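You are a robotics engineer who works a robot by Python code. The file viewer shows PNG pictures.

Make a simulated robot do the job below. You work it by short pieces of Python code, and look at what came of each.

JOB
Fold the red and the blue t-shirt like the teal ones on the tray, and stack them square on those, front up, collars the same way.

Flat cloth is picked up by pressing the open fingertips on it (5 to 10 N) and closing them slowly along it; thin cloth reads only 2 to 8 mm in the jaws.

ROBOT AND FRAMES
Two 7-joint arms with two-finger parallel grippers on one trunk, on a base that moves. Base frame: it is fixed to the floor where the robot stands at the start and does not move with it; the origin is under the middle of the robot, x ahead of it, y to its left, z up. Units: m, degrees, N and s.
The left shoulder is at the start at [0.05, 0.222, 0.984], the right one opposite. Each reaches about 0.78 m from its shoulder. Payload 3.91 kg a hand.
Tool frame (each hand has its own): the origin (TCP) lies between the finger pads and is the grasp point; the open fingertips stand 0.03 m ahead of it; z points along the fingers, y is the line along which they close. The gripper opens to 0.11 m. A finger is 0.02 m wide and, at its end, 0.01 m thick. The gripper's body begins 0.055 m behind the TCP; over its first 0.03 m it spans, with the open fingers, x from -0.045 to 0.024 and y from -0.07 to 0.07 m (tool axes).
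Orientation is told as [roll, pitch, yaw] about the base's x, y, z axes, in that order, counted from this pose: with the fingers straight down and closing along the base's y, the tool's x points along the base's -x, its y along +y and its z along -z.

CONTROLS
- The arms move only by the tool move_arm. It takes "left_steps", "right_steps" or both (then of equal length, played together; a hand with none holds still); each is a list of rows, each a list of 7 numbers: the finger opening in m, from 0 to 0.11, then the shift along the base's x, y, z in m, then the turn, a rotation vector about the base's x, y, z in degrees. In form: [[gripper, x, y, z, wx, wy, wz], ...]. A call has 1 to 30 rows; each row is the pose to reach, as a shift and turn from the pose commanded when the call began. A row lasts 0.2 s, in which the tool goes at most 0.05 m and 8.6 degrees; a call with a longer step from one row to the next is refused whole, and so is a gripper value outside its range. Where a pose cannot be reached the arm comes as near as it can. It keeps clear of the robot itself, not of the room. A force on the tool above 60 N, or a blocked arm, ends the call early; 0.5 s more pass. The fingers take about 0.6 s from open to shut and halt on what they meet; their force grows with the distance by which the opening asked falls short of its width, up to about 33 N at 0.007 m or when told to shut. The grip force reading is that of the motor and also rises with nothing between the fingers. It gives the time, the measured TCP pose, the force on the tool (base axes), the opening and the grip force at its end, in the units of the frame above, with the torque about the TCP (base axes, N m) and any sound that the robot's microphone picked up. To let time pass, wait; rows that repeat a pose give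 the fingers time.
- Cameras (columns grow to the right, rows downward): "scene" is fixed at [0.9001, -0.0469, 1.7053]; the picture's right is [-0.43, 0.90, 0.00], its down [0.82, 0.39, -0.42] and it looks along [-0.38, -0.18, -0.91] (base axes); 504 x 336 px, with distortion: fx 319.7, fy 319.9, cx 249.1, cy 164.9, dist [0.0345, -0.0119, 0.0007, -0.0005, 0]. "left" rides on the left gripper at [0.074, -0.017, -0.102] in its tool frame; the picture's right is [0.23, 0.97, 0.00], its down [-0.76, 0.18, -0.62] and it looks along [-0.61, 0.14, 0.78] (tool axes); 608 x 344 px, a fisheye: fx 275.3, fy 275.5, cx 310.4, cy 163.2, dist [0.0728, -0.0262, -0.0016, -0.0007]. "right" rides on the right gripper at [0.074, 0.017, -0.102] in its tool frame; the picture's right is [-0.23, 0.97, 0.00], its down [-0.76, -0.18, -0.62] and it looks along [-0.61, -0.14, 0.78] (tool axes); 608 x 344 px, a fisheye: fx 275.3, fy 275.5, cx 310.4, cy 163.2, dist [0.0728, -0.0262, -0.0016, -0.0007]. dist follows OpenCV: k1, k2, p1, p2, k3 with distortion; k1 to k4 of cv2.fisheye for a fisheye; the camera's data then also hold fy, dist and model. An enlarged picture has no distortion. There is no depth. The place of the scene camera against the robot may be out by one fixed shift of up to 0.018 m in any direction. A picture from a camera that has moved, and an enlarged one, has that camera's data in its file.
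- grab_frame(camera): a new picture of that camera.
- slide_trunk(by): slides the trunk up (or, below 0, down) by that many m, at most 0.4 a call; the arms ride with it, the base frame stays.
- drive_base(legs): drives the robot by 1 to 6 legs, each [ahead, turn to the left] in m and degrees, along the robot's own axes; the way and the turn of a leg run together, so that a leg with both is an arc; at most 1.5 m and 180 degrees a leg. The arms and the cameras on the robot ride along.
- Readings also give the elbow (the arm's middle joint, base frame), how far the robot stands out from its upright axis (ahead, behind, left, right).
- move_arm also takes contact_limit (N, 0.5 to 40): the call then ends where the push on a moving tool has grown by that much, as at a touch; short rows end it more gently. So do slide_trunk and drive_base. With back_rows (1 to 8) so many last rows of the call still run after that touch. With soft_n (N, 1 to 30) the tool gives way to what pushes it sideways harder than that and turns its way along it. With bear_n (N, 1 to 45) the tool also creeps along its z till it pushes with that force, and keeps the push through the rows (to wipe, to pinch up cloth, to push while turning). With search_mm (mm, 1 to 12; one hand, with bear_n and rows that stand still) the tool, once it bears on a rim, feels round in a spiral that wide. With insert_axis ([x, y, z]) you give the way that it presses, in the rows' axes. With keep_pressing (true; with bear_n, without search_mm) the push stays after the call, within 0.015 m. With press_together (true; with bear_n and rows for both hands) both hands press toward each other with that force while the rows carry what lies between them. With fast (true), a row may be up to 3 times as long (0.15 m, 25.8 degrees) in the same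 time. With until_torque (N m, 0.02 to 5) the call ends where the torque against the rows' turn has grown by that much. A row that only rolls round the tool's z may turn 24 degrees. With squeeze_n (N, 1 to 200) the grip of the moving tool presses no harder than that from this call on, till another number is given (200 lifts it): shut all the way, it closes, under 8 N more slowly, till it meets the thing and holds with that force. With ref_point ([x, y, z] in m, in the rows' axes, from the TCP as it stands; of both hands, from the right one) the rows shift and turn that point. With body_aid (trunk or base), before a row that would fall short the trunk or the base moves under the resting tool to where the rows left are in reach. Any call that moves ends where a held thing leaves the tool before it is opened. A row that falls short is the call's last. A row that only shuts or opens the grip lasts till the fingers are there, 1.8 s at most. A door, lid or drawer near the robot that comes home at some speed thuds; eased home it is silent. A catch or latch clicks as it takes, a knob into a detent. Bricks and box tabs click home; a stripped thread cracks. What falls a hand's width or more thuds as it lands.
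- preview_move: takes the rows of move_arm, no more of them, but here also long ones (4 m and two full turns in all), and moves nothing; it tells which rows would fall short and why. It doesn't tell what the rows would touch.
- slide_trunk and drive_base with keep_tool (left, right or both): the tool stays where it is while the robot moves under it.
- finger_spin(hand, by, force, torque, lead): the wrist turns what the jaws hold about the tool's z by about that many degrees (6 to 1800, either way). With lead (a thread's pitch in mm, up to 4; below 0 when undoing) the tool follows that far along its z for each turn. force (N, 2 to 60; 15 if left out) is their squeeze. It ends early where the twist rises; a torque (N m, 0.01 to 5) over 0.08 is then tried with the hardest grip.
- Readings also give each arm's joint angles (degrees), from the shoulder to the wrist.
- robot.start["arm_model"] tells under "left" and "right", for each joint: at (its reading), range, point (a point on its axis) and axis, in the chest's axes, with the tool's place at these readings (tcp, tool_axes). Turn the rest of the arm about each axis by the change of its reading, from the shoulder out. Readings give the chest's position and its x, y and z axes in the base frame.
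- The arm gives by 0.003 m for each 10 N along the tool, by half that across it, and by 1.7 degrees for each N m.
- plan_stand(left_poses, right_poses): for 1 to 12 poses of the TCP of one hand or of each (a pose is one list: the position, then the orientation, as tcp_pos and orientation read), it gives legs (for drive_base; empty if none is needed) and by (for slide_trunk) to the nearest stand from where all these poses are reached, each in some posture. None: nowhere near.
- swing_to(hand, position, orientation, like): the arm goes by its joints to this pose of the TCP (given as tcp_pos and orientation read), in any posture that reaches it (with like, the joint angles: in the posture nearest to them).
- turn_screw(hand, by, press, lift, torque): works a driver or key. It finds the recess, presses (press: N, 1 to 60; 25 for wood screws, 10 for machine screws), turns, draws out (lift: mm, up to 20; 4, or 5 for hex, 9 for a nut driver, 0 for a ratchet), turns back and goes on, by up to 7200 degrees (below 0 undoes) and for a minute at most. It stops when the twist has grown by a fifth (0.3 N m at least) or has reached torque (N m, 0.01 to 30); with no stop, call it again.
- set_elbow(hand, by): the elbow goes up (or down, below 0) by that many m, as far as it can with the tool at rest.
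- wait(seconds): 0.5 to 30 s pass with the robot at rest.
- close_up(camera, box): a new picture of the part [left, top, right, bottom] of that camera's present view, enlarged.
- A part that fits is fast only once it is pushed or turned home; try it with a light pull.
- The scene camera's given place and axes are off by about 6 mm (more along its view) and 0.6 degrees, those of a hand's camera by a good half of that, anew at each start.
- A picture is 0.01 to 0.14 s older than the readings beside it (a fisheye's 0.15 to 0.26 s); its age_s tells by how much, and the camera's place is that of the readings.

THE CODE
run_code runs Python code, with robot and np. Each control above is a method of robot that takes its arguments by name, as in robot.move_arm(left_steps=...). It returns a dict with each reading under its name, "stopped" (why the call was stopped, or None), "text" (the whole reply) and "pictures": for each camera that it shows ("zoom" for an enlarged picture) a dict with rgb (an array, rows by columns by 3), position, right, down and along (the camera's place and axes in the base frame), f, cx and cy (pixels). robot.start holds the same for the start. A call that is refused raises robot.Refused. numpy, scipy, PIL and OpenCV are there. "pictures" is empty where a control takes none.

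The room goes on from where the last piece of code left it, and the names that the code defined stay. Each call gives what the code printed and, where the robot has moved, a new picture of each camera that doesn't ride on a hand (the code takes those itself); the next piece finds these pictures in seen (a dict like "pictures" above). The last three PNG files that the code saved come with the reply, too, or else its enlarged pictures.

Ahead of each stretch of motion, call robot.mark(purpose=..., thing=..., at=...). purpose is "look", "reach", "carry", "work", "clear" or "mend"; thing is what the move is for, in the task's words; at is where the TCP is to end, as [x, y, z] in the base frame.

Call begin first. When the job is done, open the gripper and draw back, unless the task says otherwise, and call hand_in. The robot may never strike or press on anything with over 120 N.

Request:
begin()

```text
The code runs in /workdir/runs/start0.
time: 0.0
left_tcp_pos: [0.4026, -0.0263, 1.0538]
left_orientation: [0.0, 0.0, 0.0]
left_ft_force: [0.0, 0.0, 0.0]
left_ft_torque: [0.0, 0.0, 0.0]
left_width: 0.11
left_gripper_force: 0.1
left_joint angles: [135.5, 3.5, -104.3, 69.7, 136.0, -97.2, 63.3]
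left_elbow: [0.262, 0.221, 1.193]
right_tcp_pos: [0.2967, -0.2735, 1.1168]
right_orientation: [0.0, 0.0, 0.1]
right_ft_force: [0.0, 0.0, 0.0]
right_ft_torque: [0.0, 0.0, 0.0]
right_width: 0.11
right_gripper_force: 0.0
right_joint angles: [2.3, 139.3, 32.4, 99.4, -33.1, 104.7, -148.4]
right_elbow: [0.057, -0.408, 1.217]
trunk travel left (down, up): [-0.226, 0.256]
robot x, y, heading: [0.0003, -0.0034, 0.2]
stands out: [0.45, 0.29, 0.29, 0.48]
chest position: [-0.0, 0.0, 0.9841]
chest axes: [[1.0, 0.0, 0.0], [0.0, 1.0, 0.0], [0.0, 0.0, 1.0]]
at 0 s; pictures: scene
```

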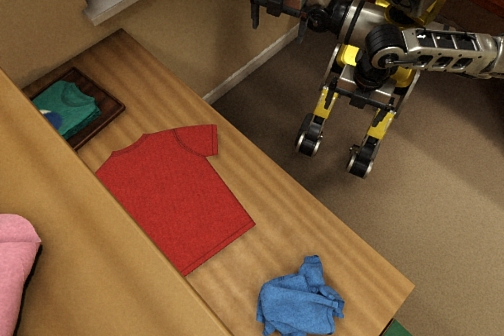

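```python
import json
from PIL import Image
print({k:v for k,v in robot.start.items() if k not in ('pictures','text')})
print(robot.start['pictures'].keys())
for k,v in robot.start['pictures']['scene'].items():
    if k!='rgb': print(k,v)
def save(p,name,scale=1):
    im=Image.fromarray(np.asarray(p['rgb']).astype(np.uint8))
    if scale!=1: im=im.resize((int(im.width*scale),int(im.height*scale)),Image.LANCZOS)
    im.save(name)
L=robot.grab_frame(camera='left'); R=robot.grab_frame(camera='right'); S=robot.grab_frame(camera='scene')
print(L['pictures'].keys())
save(L['pictures']['left'],'l.png',2);save(R['pictures']['right'],'r.png',2);save(S['pictures']['scene'],'s.png',3)
for k,v in L['pictures']['left'].items():
    if k!='rgb': print(k,v)
```

```text
{'stopped': None, 'time': 0.0, 'left_tcp_pos': [0.4026, -0.0263, 1.0538], 'left_orientation': [0.0, 0.0, 0.0], 'left_ft_force': [0.0, 0.0, 0.0], 'left_ft_torque': [0.0, 0.0, 0.0], 'left_width': 0.11, 'left_gripper_force': 0.1, 'left_joint angles': [135.5, 3.5, -104.3, 69.7, 136.0, -97.2, 63.3], 'left_elbow': [0.262, 0.221, 1.193], 'right_tcp_pos': [0.2967, -0.2735, 1.1168], 'right_orientation': [0.0, 0.0, 0.1], 'right_ft_force': [0.0, 0.0, 0.0], 'right_ft_torque': [0.0, 0.0, 0.0], 'right_width': 0.11, 'right_gripper_force': 0.0, 'right_joint angles': [2.3, 139.3, 32.4, 99.4, -33.1, 104.7, -148.4], 'right_elbow': [0.057, -0.408, 1.217], 'trunk travel left (down, up)': [-0.226, 0.256], 'robot x, y, heading': [0.0003, -0.0034, 0.2], 'stands out': [0.45, 0.29, 0.29, 0.48], 'chest position': [-0.0, 0.0, 0.9841], 'chest axes': [[1.0, 0.0, 0.0], [0.0, 1.0, 0.0], [0.0, 0.0, 1.0]], 'arm_model': {'left': {'at': [135.53, 3.48, -104.25, 69.66, 135.97, -97.21, 63.3], 'range': [[-66.0, 170.0], [-23.0, 147.0], [-147.0, 147.0], [2.0, 144.0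], [-164.0, 164.0], [-115.0, 115.0], [-172.0, 172.0]], 'point': [[0.05, 0.1578, 0.0], [0.05, 0.2222, 0.0], [0.1124, 0.2277, 0.0636], [0.2624, 0.2209, 0.2094], [0.3152, 0.1472, 0.2352], [0.4026, -0.0264, 0.2597], [0.4026, -0.0264, 0.2047]], 'axis': [[0.0, -1.0, 0.0], [-0.7136, 0.0, 0.7006], [-0.6993, -0.0607, -0.7123], [0.6812, 0.2458, -0.6896], [-0.4464, 0.886, -0.1252], [-0.8931, -0.45, 0.0001], [0.0002, -0.0002, 1.0]], 'slides': [False, False, False, False, False, False, False], 'tcp': [0.4026, -0.0263, 0.0697], 'tool_axes': [[-1.0, -0.0006, 0.0002], [-0.0006, 1.0, 0.0002], [-0.0002, 0.0002, -1.0]]}, 'right': {'at': [2.32, 139.32, 32.43, 99.37, -33.11, 104.75, -148.43], 'range': [[-66.0, 170.0], [-23.0, 147.0], [-147.0, 147.0], [2.0, 144.0], [-164.0, 164.0], [-115.0, 115.0], [-172.0, 172.0]], 'point': [[0.05, -0.1578, 0.0], [0.05, -0.2222, 0.0], [0.0473, -0.2804, 0.0676], [0.0575, -0.4081, 0.2332], [0.1354, -0.3729, 0.2729], [0.2966, -0.2735, 0.3228], [0.2966, -0.2735, 0.2678]], 'axis': [[0.0, -1.0, 0.0], [-0.9992, 0.0, -0.0404], [-0.0306, -0.6519, 0.7577], [-0.5581, 0.64, 0.5281], [0.8231, 0.5074, 0.2549], [-0.5247, 0.8513, -0.0001], [0.0004, 0.0001, -1.0]], 'slides': [False, False, False, False, False, False, False], 'tcp': [0.2967, -0.2735, 0.1328], 'tool_axes': [[-1.0, -0.0014, -0.0004], [-0.0014, 1.0, 0.0001], [0.0004, 0.0001, -1.0]]}}}
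dict_keys(['scene', 'right', 'left'])
position [ 0.9001 -0.0469  1.7053]
right [-0.428   0.9038  0.    ]
down [ 0.8212  0.3889 -0.4176]
along [-0.3774 -0.1787 -0.9086]
f 319.7
cx 249.1
cy 164.9
fy 319.9
dist [ 0.0345 -0.0119  0.0007 -0.0005  0.    ]
model radial
age_s 0.024
dict_keys(['left'])
position [ 0.3279 -0.0436  1.1562]
right [-0.2268  0.9739  0.001 ]
down [0.7614 0.1768 0.6237]
along [ 0.6072  0.1422 -0.7817]
f 275.3
cx 310.4
cy 163.2
fy 275.5
dist [ 0.0728 -0.0262 -0.0016 -0.0007]
model fisheye
age_s 0.173
at 0 s; pictures: l.png, r.png, s.png
```

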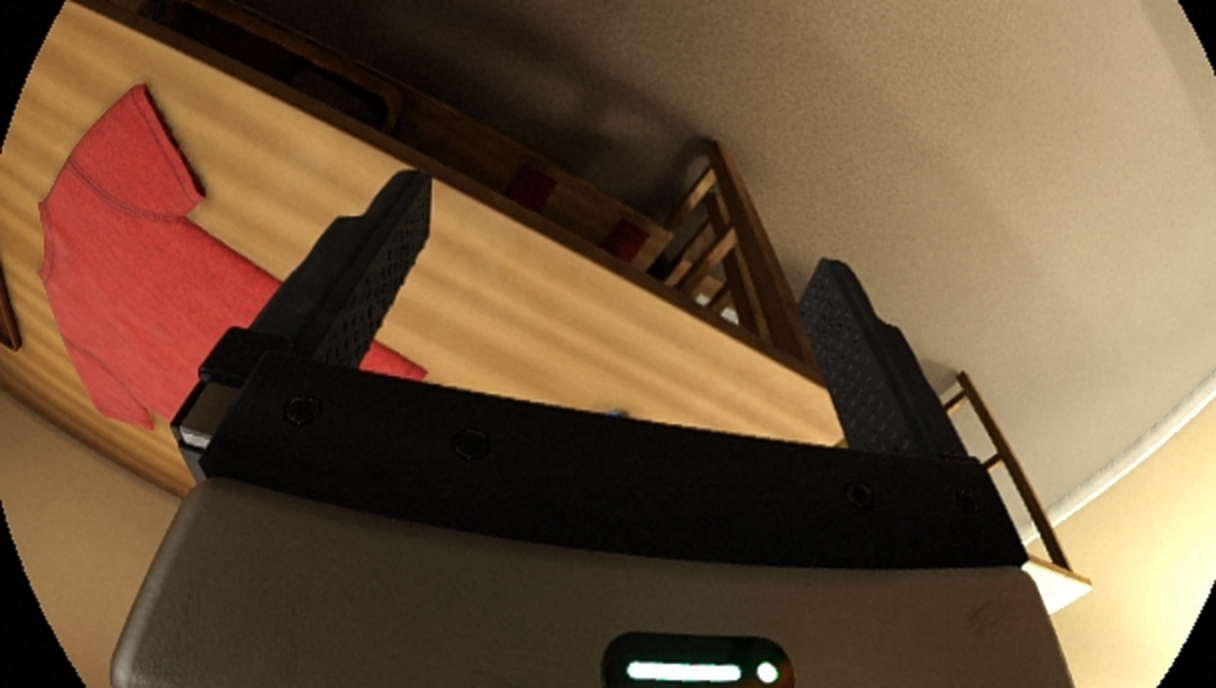

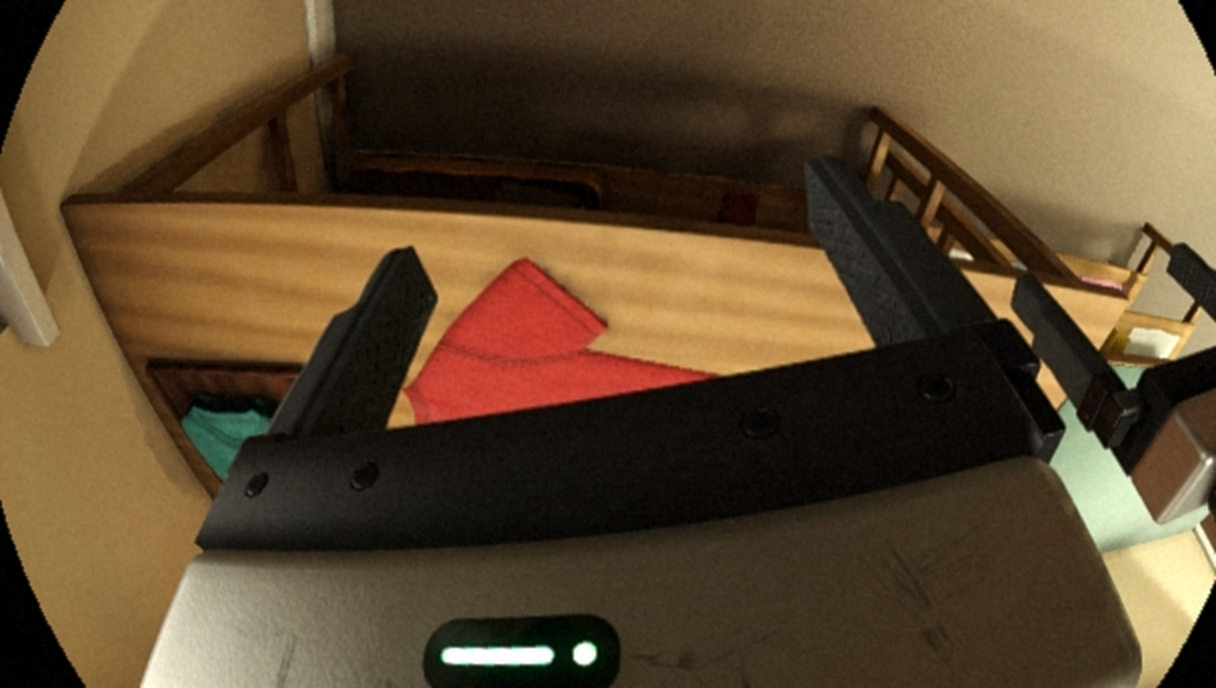

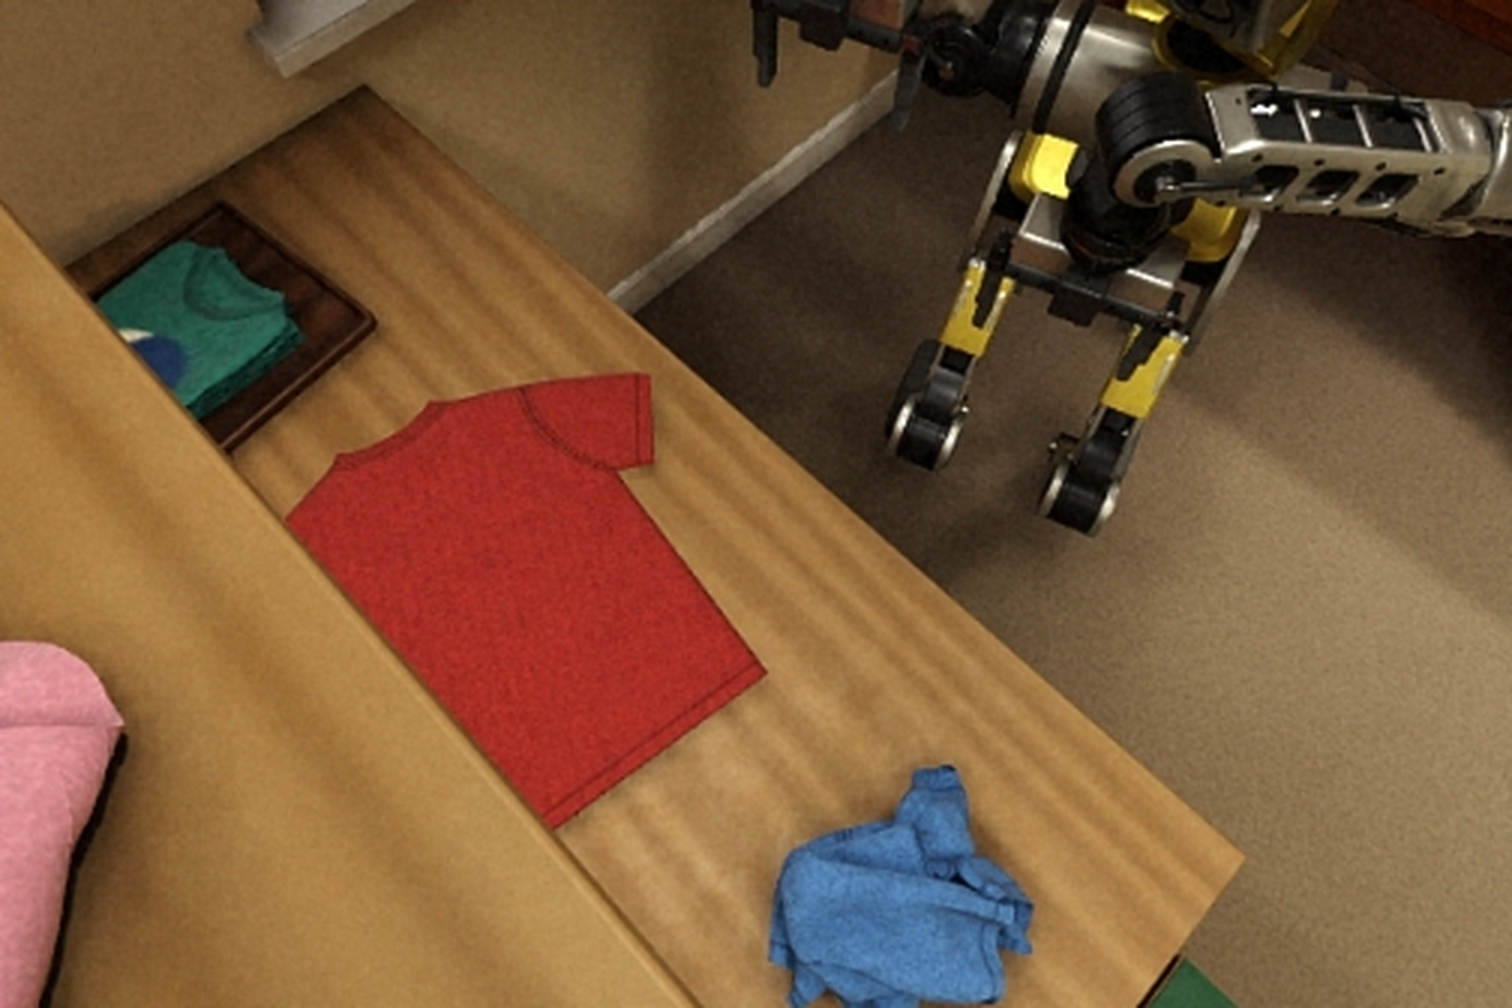

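```python
import cv2
def Kof(p): return np.array([[p['f'],0,p['cx']],[0,p.get('fy',p['f']),p['cy']],[0,0,1.]])
def Rof(p): return np.array([p['right'],p['down'],p['along']],float)
def ray(p,uv):
    uv=np.array(uv,float).reshape(-1,1,2)
    m=p.get('model',None); d=p.get('dist',None)
    if m=='fisheye': n=cv2.fisheye.undistortPoints(uv,Kof(p),np.array(d,float)[:4])
    elif d is not None and len(d): n=cv2.undistortPoints(uv,Kof(p),np.array(d,float))
    else: n=cv2.undistortPoints(uv,Kof(p),None)
    n=n.reshape(-1,2); v=np.c_[n,np.ones(len(n))]@Rof(p)
    return v/np.linalg.norm(v,axis=1,keepdims=True)
def onz(p,uv,z):
    v=ray(p,uv); o=np.array(p['position'],float)
    r=o+v*((z-o[2])/v[:,2])[:,None]
    return r[0] if np.ndim(uv)==1 else r
def proj(p,X):
    X=np.array(X,float).reshape(-1,3); c=(X-np.array(p['position']))@Rof(p).T
    m=p.get('model',None); d=p.get('dist',None); K=Kof(p)
    if m=='fisheye':
        r=np.hypot(c[:,0],c[:,1]); th=np.arctan2(r,c[:,2])
        td=th*(1+d[0]*th**2+d[1]*th**4+d[2]*th**6+d[3]*th**8)
        s=td/np.maximum(r,1e-9); x=c[:,0]*s; y=c[:,1]*s
        bad=th>1.35
    else:
        z=np.maximum(c[:,2],1e-6); x=c[:,0]/z; y=c[:,1]/z; bad=c[:,2]<=0.01
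        if d is not None and len(d):
            r2=x*x+y*y; k=1+d[0]*r2+d[1]*r2**2+d[4]*r2**3
            bad|=r2>2.5
            x,y=x*k+2*d[2]*x*y+d[3]*(r2+2*x*x), y*k+d[2]*(r2+2*y*y)+2*d[3]*x*y
    uv=np.c_[K[0,0]*x+K[0,2],K[1,1]*y+K[1,2]]; uv[bad]=-1000
    return uv
def tri(obs):
    A=np.zeros((3,3));b=np.zeros(3);rs=[]
    for p,uv in obs:
        v=ray(p,uv)[0];o=np.array(p['position']);M=np.eye(3)-np.outer(v,v);A+=M;b+=M@o;rs.append((M,o))
    X=np.linalg.solve(A,b)
    return X.round(4),[round(float(np.linalg.norm(M@(X-o))),4) for M,o in rs]
pl=L['pictures']['left'];pr=R['pictures']['right'];ps=S['pictures']['scene']
u2=lambda x,y:((x+.5)/2-.5,(y+.5)/2-.5); u3=lambda x,y:((x+.5)/3-.5,(y+.5)/3-.5)
print('sleeve top',tri([(ps,u3(650,374)),(pl,u2(143,83)),(pr,u2(526,258))]))
print('sleeve bot',tri([(ps,u3(654,463)),(pl,u2(204,196)),(pr,u2(608,326))]))
print('armpit',tri([(ps,u3(619,471)),(pl,u2(186,217)),(pr,u2(586,349))]))
print('hem',tri([(ps,u3(767,673)),(pl,u2(427,373))]))
print('collar',tri([(ps,u3(431,401)),(pl,u2(39,203)),(pr,u2(403,388))]))
print('tablecorner',tri([(ps,u3(365,85)),(pr,u2(62,207))]))
print('tablecorner2',tri([(ps,u3(1245,857)),(pr,u2(1135,298))]))
print('tray',tri([(ps,u3(222,202)),(pr,u2(146,362))]))
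Z=robot.close_up(camera='scene',box=[10,55,140,160]); save(Z['pictures']['zoom'],'z1.png'); print({k:(v if k!='rgb' else v.shape) for k,v in Z['pictures']['zoom'].items()})
Z2=robot.close_up(camera='scene',box=[235,240,365,336]); save(Z2['pictures']['zoom'],'z2.png')
Z3=robot.close_up(camera='scene',box=[85,110,270,285]); save(Z3['pictures']['zoom'],'z3.png')
```

```text
sleeve top (array([ 0.4456, -0.3861,  0.8112]), [0.0051, 0.0057, 0.0076])
sleeve bot (array([ 0.5376, -0.3349,  0.8094]), [0.0068, 0.0047, 0.0083])
armpit (array([ 0.5615, -0.3628,  0.8079]), [0.0059, 0.0056, 0.0087])
hem (array([ 0.6867, -0.1328,  0.8108]), [0.0049, 0.0049])
collar (array([ 0.5735, -0.5814,  0.8056]), [0.0025, 0.0061, 0.005])
tablecorner (array([ 0.2288, -0.8929,  0.8179]), [0.0035, 0.0035])
tablecorner2 (array([0.6544, 0.315 , 0.7921]), [0.0066, 0.0066])
tray (array([ 0.4534, -0.9391,  0.8142]), [0.003, 0.003])
{'position': array([ 0.9001, -0.0469,  1.7053]), 'right': array([-0.428 ,  0.9038,  0.    ]), 'down': array([ 0.8212,  0.3889, -0.4176]), 'along': array([-0.3774, -0.1787, -0.9086]), 'f': 1018.0, 'cx': 798.9, 'cy': 347.4, 'age_s': 0.024, 'rgb': (332, 504, 3)}
at 0 s; pictures: z1.png, z2.png, z3.png
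```

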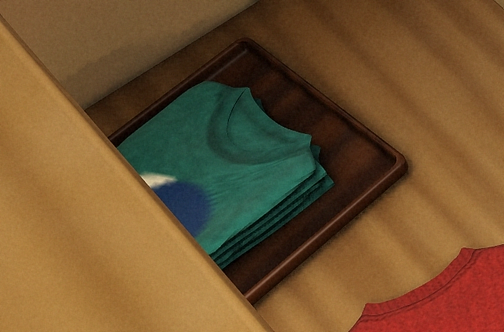

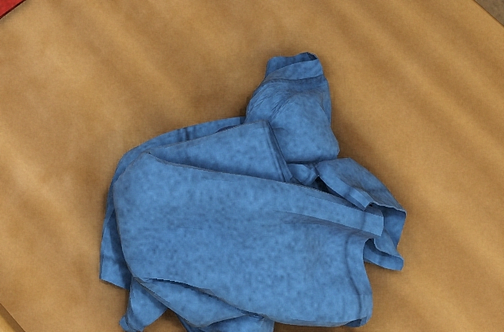

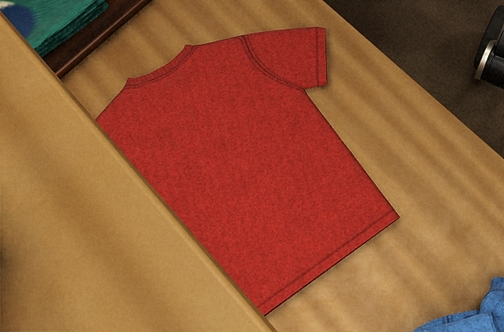

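```python
def ortho(p,z,x0,x1,y0,y1,res=0.001,grid=0.1,T=None):
    # image: up = +x, left = +y   (T: optional function (a,b)->(x,y))
    xs=np.arange(x1,x0,-res); ys=np.arange(y1,y0,-res)
    XX,YY=np.meshgrid(xs,ys,indexing='ij')
    if T is not None: X2,Y2=T(XX,YY)
    else: X2,Y2=XX,YY
    uv=proj(p,np.c_[X2.ravel(),Y2.ravel(),np.full(XX.size,z)]).astype(np.float32)
    im=cv2.remap(np.asarray(p['rgb']).astype(np.uint8),uv[:,0].reshape(XX.shape),uv[:,1].reshape(XX.shape),cv2.INTER_CUBIC)
    im=np.ascontiguousarray(im)
    if grid:
        ov=im.copy()
        for x in np.arange(np.ceil(x0/grid)*grid,x1,grid):
            r=int(round((x1-x)/res)); cv2.line(ov,(0,r),(im.shape[1],r),(255,255,255),1)
        for y in np.arange(np.ceil(y0/grid)*grid,y1,grid):
            c=int(round((y1-y)/res)); cv2.line(ov,(c,0),(c,im.shape[0]),(255,255,255),1)
        im=cv2.addWeighted(ov,0.35,im,0.65,0)
        for x in np.arange(np.ceil(x0/grid)*grid,x1,grid):
            r=int(round((x1-x)/res)); cv2.putText(im,'%.2f'%x,(2,r-2),0,0.4,(255,255,0),1)
        for y in np.arange(np.ceil(y0/grid)*grid,y1,grid):
            c=int(round((y1-y)/res)); cv2.putText(im,'%.2f'%y,(c+2,12),0,0.4,(255,255,0),1)
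    return im
for n,p in (('s',ps),('l',pl),('r',pr)):
    Image.fromarray(ortho(p,0.805,0.0,1.4,-1.3,0.5,0.0015)).save('o%s.png'%n)
```

```text
at 0 s; pictures: os.png, ol.png, or.png
```

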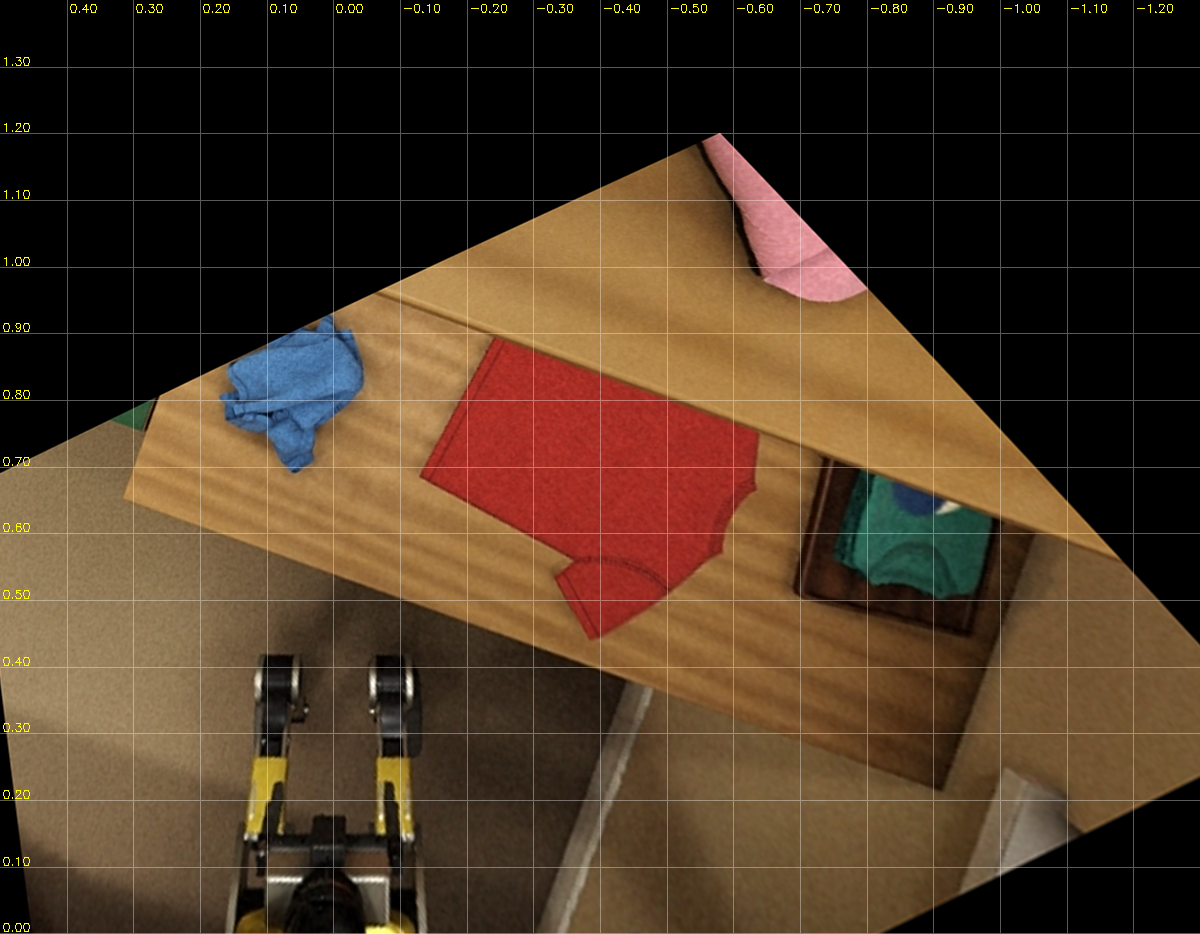

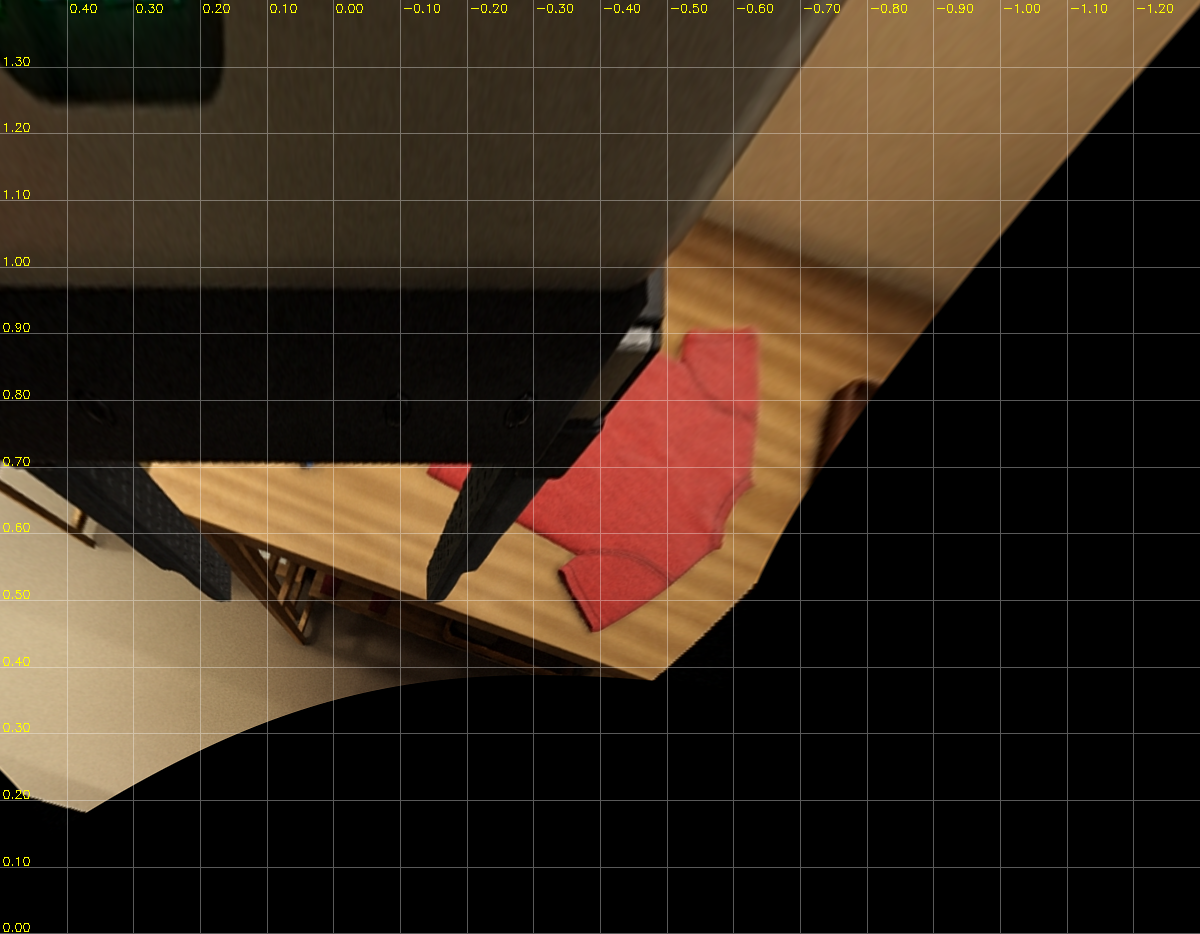

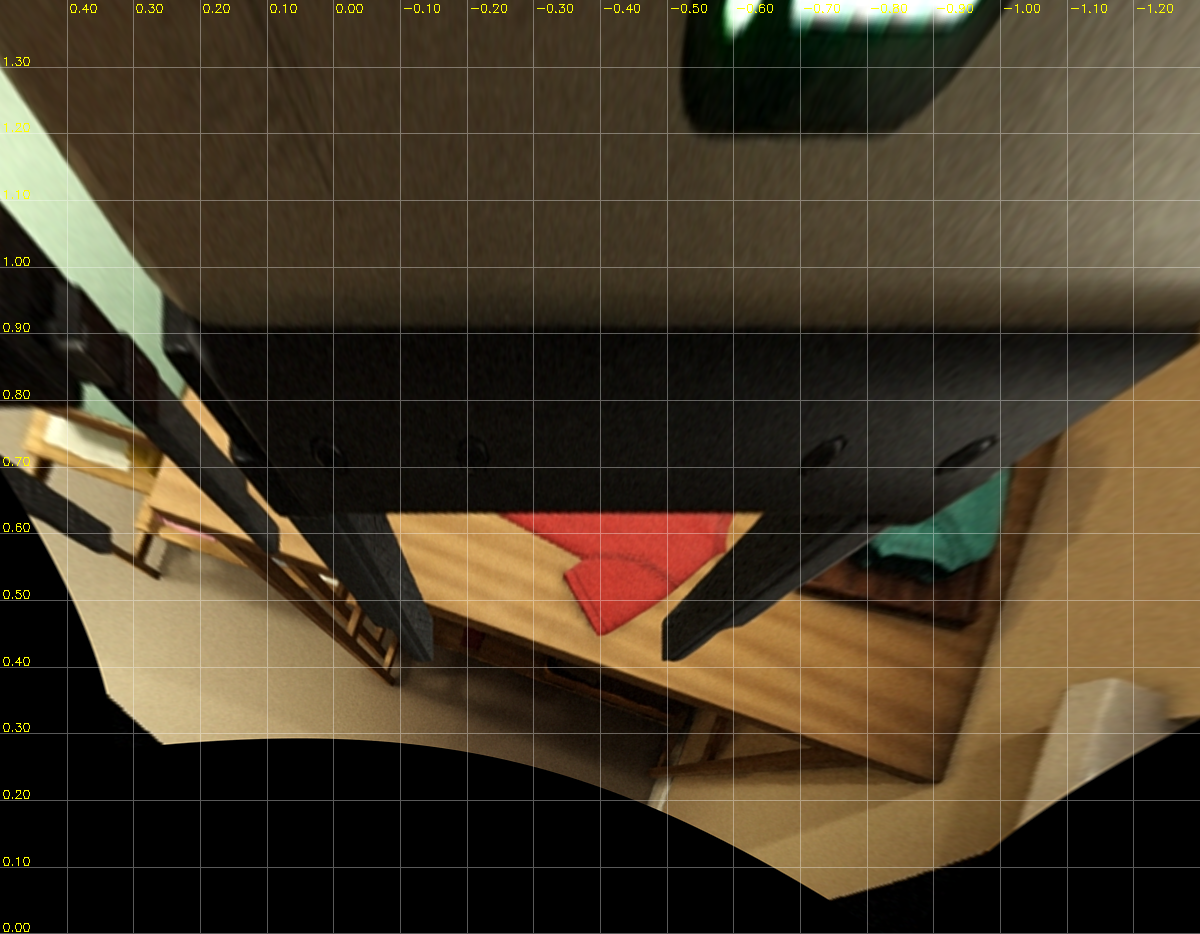

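```python
TH=np.radians(-19.56); nA=np.array([np.cos(TH),np.sin(TH)]); nB=np.array([-np.sin(TH),np.cos(TH)])
def W(a,b,z=None):
    x=a*nA[0]+b*nB[0]; y=a*nA[1]+b*nB[1]
    return (x,y) if z is None else np.array([x,y,z])
def AB(P):
    P=np.array(P,float); r=P.copy(); r[...,0]=P[...,0]*nA[0]+P[...,1]*nA[1]; r[...,1]=P[...,0]*nB[0]+P[...,1]*nB[1]; return r
def zoom(cam,box):
    return robot.close_up(camera=cam,box=[float(v) for v in box])['pictures']['zoom']
def mosaic(cam,box,n):
    l,t,r,b=box; out=[]
    for j in range(n):
        for i in range(n):
            out.append(zoom(cam,[l+(r-l)*i/n,t+(b-t)*j/n,l+(r-l)*(i+1)/n,t+(b-t)*(j+1)/n]))
    return out
def tview(pics,z,a0,a1,b0,b1,res=0.001,grid=0.05,gain=1.0):
    if isinstance(pics,dict): pics=[pics]
    xs=np.arange(a1,a0,-res); ys=np.arange(b1,b0,-res)
    XX,YY=np.meshgrid(xs,ys,indexing='ij'); X2,Y2=W(XX,YY)
    P=np.c_[X2.ravel(),Y2.ravel(),np.full(XX.size,z)]
    im=np.zeros(XX.shape+(3,),np.uint8)
    for p in pics:
        uv=proj(p,P).astype(np.float32); rgb=np.asarray(p['rgb']).astype(np.uint8)
        u=uv[:,0].reshape(XX.shape);v=uv[:,1].reshape(XX.shape)
        m=(u>=0)&(v>=0)&(u<=rgb.shape[1]-1)&(v<=rgb.shape[0]-1)
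        o=cv2.remap(rgb,u,v,cv2.INTER_CUBIC,borderMode=cv2.BORDER_REPLICATE); im[m]=o[m]
    if gain!=1: im=(255*(im/255.)**(1/gain)).astype(np.uint8)
    if grid:
        ov=im.copy()
        ga=np.arange(np.ceil(a0/grid)*grid,a1,grid); gb=np.arange(np.ceil(b0/grid)*grid,b1,grid)
        for x in ga: r=int(round((a1-x)/res)); cv2.line(ov,(0,r),(im.shape[1],r),(255,255,255),1)
        for y in gb: c=int(round((b1-y)/res)); cv2.line(ov,(c,0),(c,im.shape[0]),(255,255,255),1)
        im=cv2.addWeighted(ov,0.25,im,0.75,0)
        for x in ga: r=int(round((a1-x)/res)); cv2.putText(im,'%.2f'%x,(2,r-2),0,0.4,(255,255,0),1)
        for y in gb: c=int(round((b1-y)/res)); cv2.putText(im,'%.2f'%y,(c+2,12),0,0.4,(255,255,0),1)
    return im
def sv(im,name): Image.fromarray(im).save(name)
zt=zoom('scene',[25,72,115,142]); im=(255*(np.asarray(zt['rgb'])/255.)**(1/1.4)).astype(np.uint8); sv(cv2.resize(im,None,fx=2.5,fy=2.5,interpolation=cv2.INTER_CUBIC),'t.png'); print(zt['rgb'].shape,zt['f'])
zr=zoom('scene',[280,0,450,185]); save(zr,'rob.png',2.5)
ms=mosaic('scene',[0,20,430,335],3)
sv(tview([ps]+ms,0.805,0.45,1.05,-0.85,0.55,0.001),'top.png')
```

```text
(332, 504, 3) 1525.1
at 0 s; pictures: t.png, rob.png, top.png
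```

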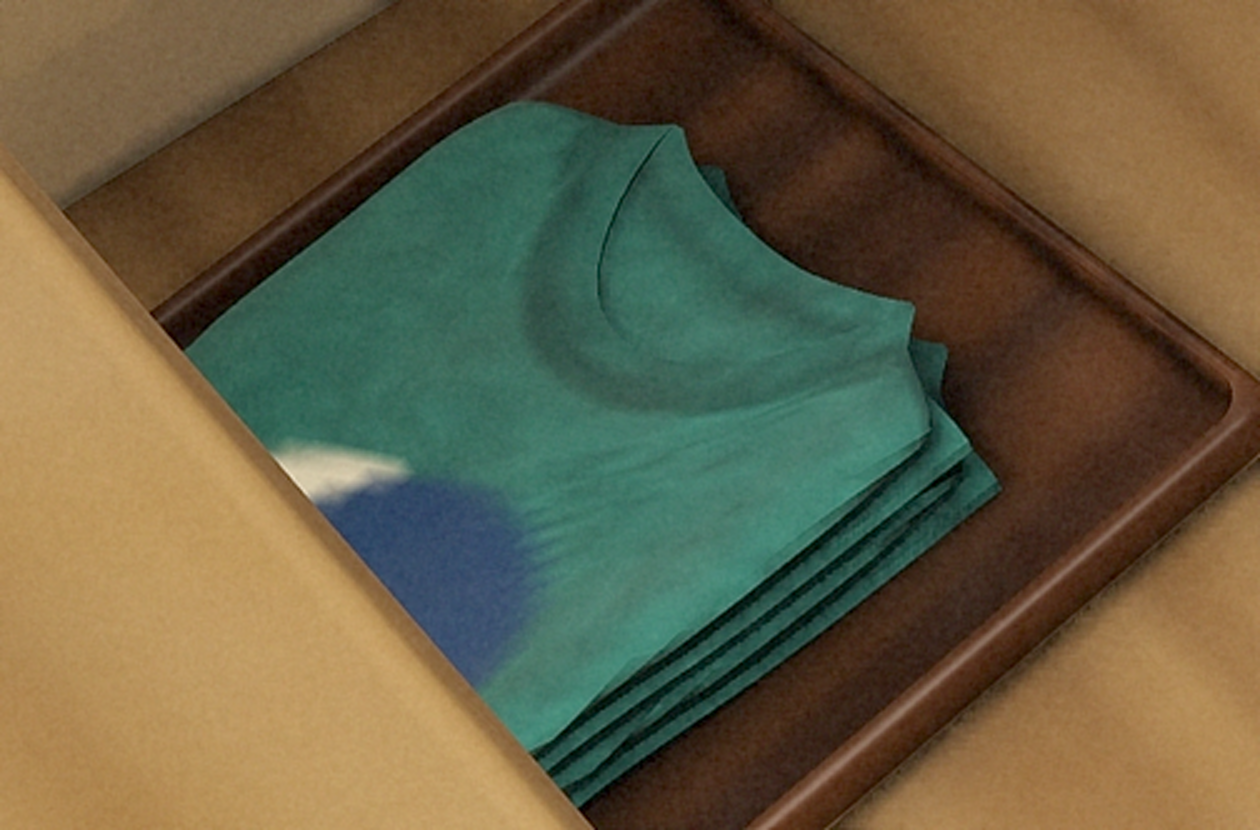

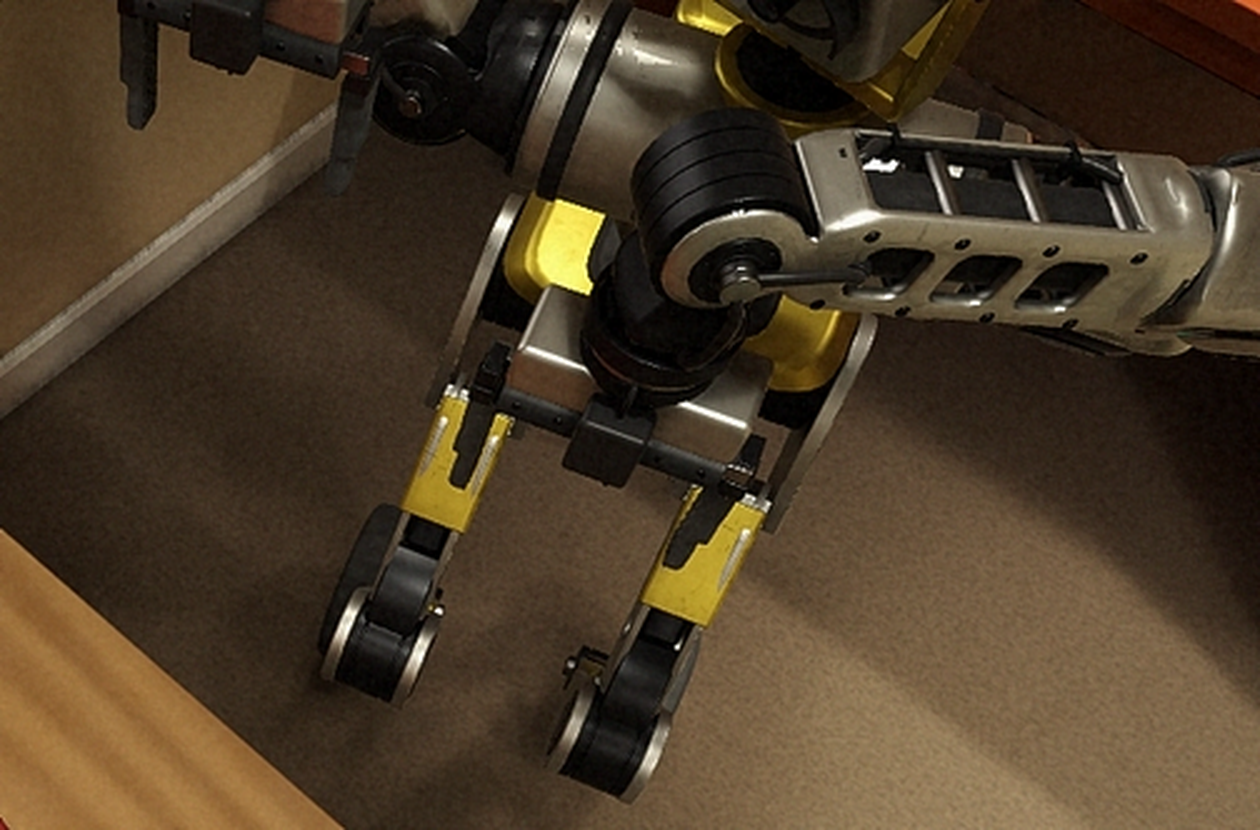

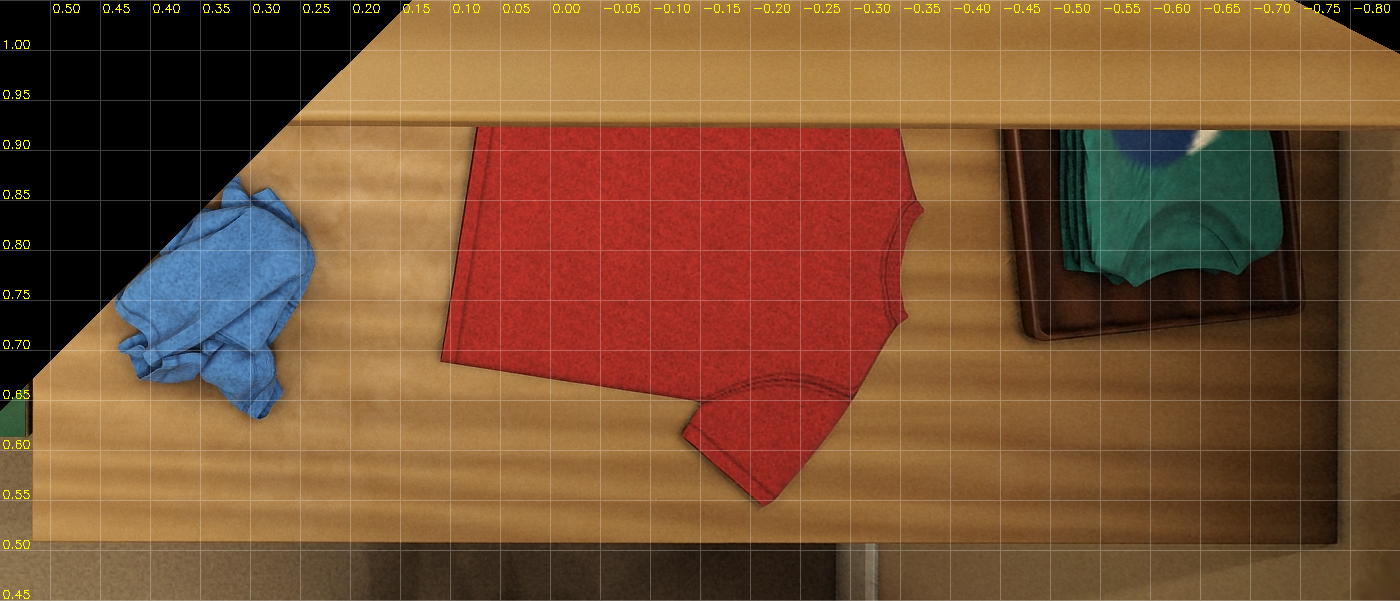

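```python
def T(obs):
    X,e=tri(obs); return AB(X).round(3),e
print('sill corner',T([(ps,u3(284,77)),(pr,u2(48,346))]))
print('sill corner2',T([(ps,u3(247,35)),(pr,u2(22,338))]))
print('redbox',T([(pl,u2(533,187)),(pr,u2(738,208))]))
print('left leg foot',T([(pl,u2(712,142)),(pr,u2(877,108))]))
print('basket corner',T([(pl,u2(398,95)),(pr,u2(598,180))]))
print('right foot',AB(onz(pr,u2(347,62),0.0)), 'left foot',AB(onz(pr,u2(877,108),0.0)))
a=zoom('right',[120,10,340,130]); b=zoom('right',[300,30,520,160]); c=zoom('left',[200,50,420,190])
for n,p in (('a',a),('b',b),('c',c)):
    sv(cv2.resize((255*(np.asarray(p['rgb'])/255.)**(1/1.8)).astype(np.uint8),None,fx=1.6,fy=1.6),n+'.png')
for z in (0,0.1,0.3,0.4,0.5,0.6):
    print(z,onz(zr,(380/2.5,700/2.5),z).round(3),onz(zr,(600/2.5,790/2.5),z).round(3))
```

```text
sill corner (array([ 0.611, -0.717,  0.931]), [0.0046, 0.0046])
sill corner2 (array([ 0.609, -0.782,  0.934]), [0.0042, 0.0042])
redbox (array([0.841, 0.174, 0.043]), [0.0037, 0.0037])
left leg foot (array([0.546, 0.445, 0.032]), [0.0058, 0.0058])
basket corner (array([ 0.78 , -0.163,  0.098]), [0.0017, 0.0017])
right foot [ 0.56888921 -0.76040562  0.        ] left foot [0.54660167 0.46092029 0.        ]
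0 [-0.01  -0.087  0.   ] [-0.01   0.213  0.   ]
0.1 [ 0.044 -0.085  0.1  ] [0.043 0.198 0.1  ]
0.3 [ 0.15 -0.08  0.3 ] [0.15  0.167 0.3  ]
0.4 [ 0.204 -0.078  0.4  ] [0.203 0.152 0.4  ]
0.5 [ 0.257 -0.075  0.5  ] [0.257 0.137 0.5  ]
0.6 [ 0.31  -0.073  0.6  ] [0.31  0.122 0.6  ]
at 0 s; pictures: a.png, b.png, c.png
```

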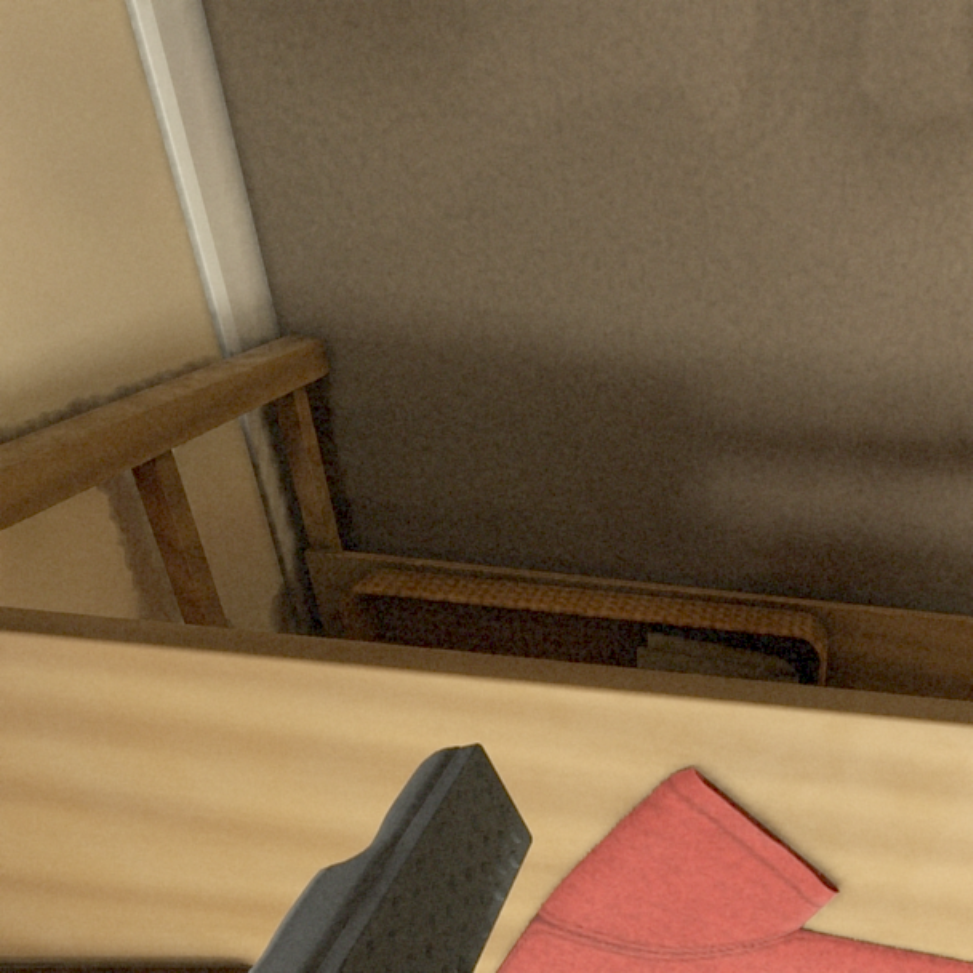

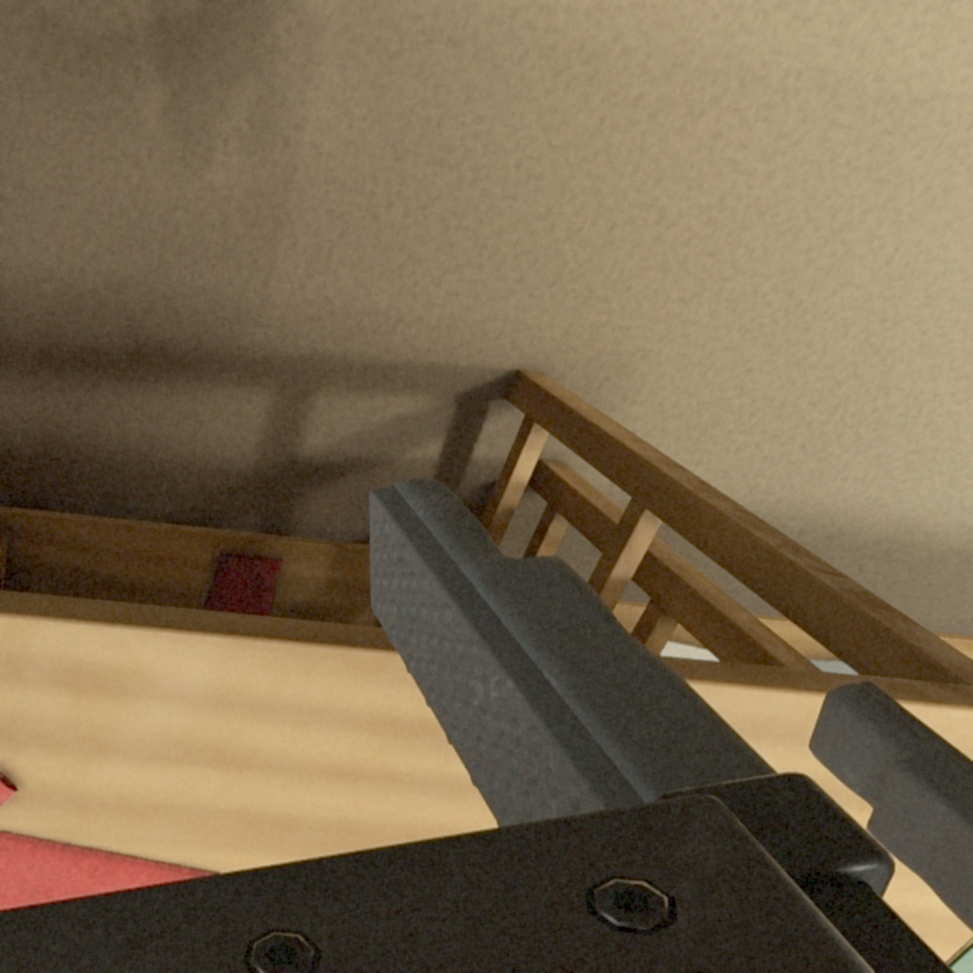

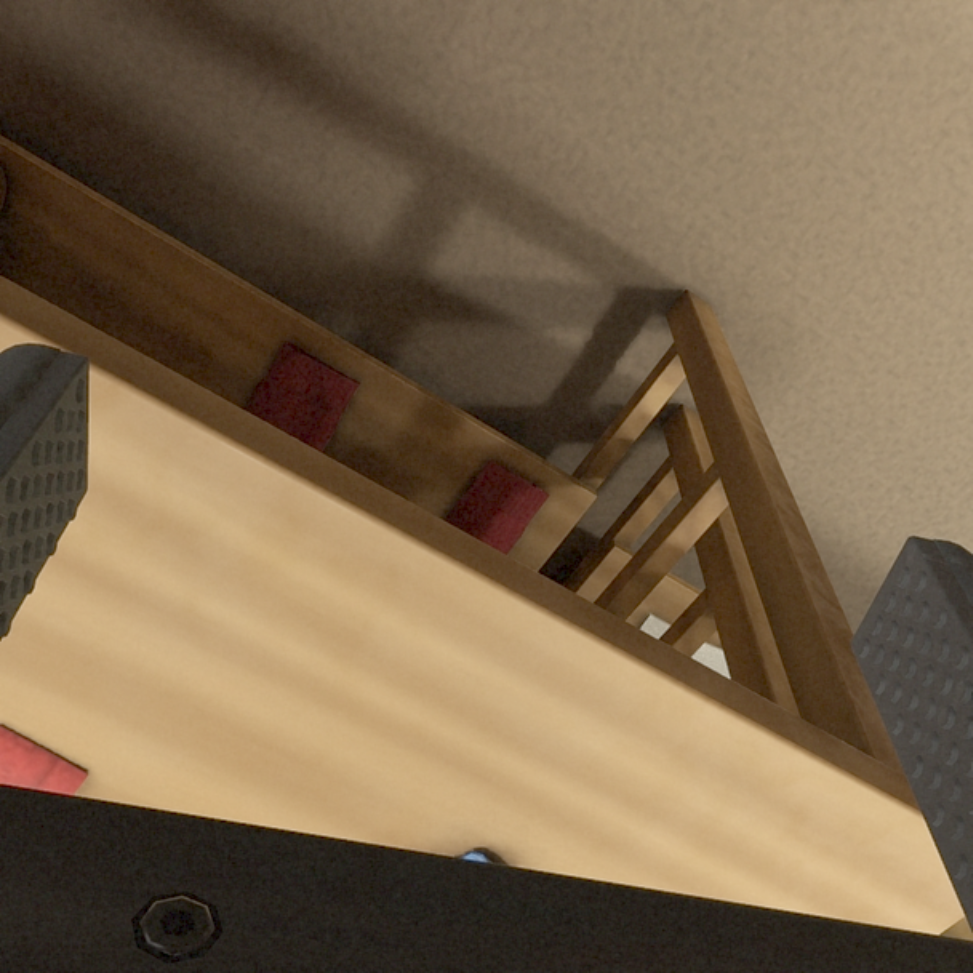

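```python
pts=[(0.4026,-0.0263+0.06,1.0238),(0.4026,-0.0263-0.06,1.0238),(0.2967,-0.2735+0.06,1.0868),(0.2967,-0.2735-0.06,1.0868),(0.05,-0.2222,0.9841),(0.4026,-0.0264,1.2438)]
print(proj(zr,pts)*2.5)
from scipy.spatial.transform import Rotation as Rot
from scipy.optimize import least_squares
AM=robot.start['arm_model']
def fk(hand,q):
    m=AM[hand]; Rm=np.eye(3); t=np.zeros(3); pts=[]
    for i in range(7):
        p=np.array(m['point'][i]); ax=np.array(m['axis'][i]); ax=ax/np.linalg.norm(ax)
        pts.append(Rm@p+t)
        Ri=Rot.from_rotvec(ax*np.radians(q[i]-m['at'][i])).as_matrix()
        t=Rm@(p-Ri@p)+t; Rm=Rm@Ri
    return Rm@np.array(m['tcp'])+t, Rm@np.array(m['tool_axes']).T, np.array(pts)
print(fk('left',AM['left']['at'])[:2])
im=cv2.resize(np.asarray(zr['rgb']).astype(np.uint8),None,fx=2.5,fy=2.5,interpolation=cv2.INTER_CUBIC)
for u in (proj(zr,pts)+.5)*2.5-.5: cv2.circle(im,(int(u[0]),int(u[1])),4,(0,255,0),1)
sv((255*(im/255.)**(1/1.5)).astype(np.uint8),'rob.png')
k=zoom('scene',[285,85,400,185]); sv(cv2.resize((255*(np.asarray(k['rgb'])/255.)**(1/1.8)).astype(np.uint8),None,fx=2.4,fy=2.4,interpolation=cv2.INTER_CUBIC),'knee.png')
```

```text
[[632.23536963 569.83406331]
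 [426.19625554 491.51988021]
 [301.43398968 206.49123901]
 [110.42155955 139.94783186]
 [406.06593042  72.07919252]
 [665.45037547 241.26999187]]
(array([ 0.4026, -0.0263,  0.0697]), array([[-1.e+00, -6.e-04, -2.e-04],
       [-6.e-04,  1.e+00,  2.e-04],
       [ 2.e-04,  2.e-04, -1.e+00]]))
at 0 s; pictures: rob.png, knee.png
```

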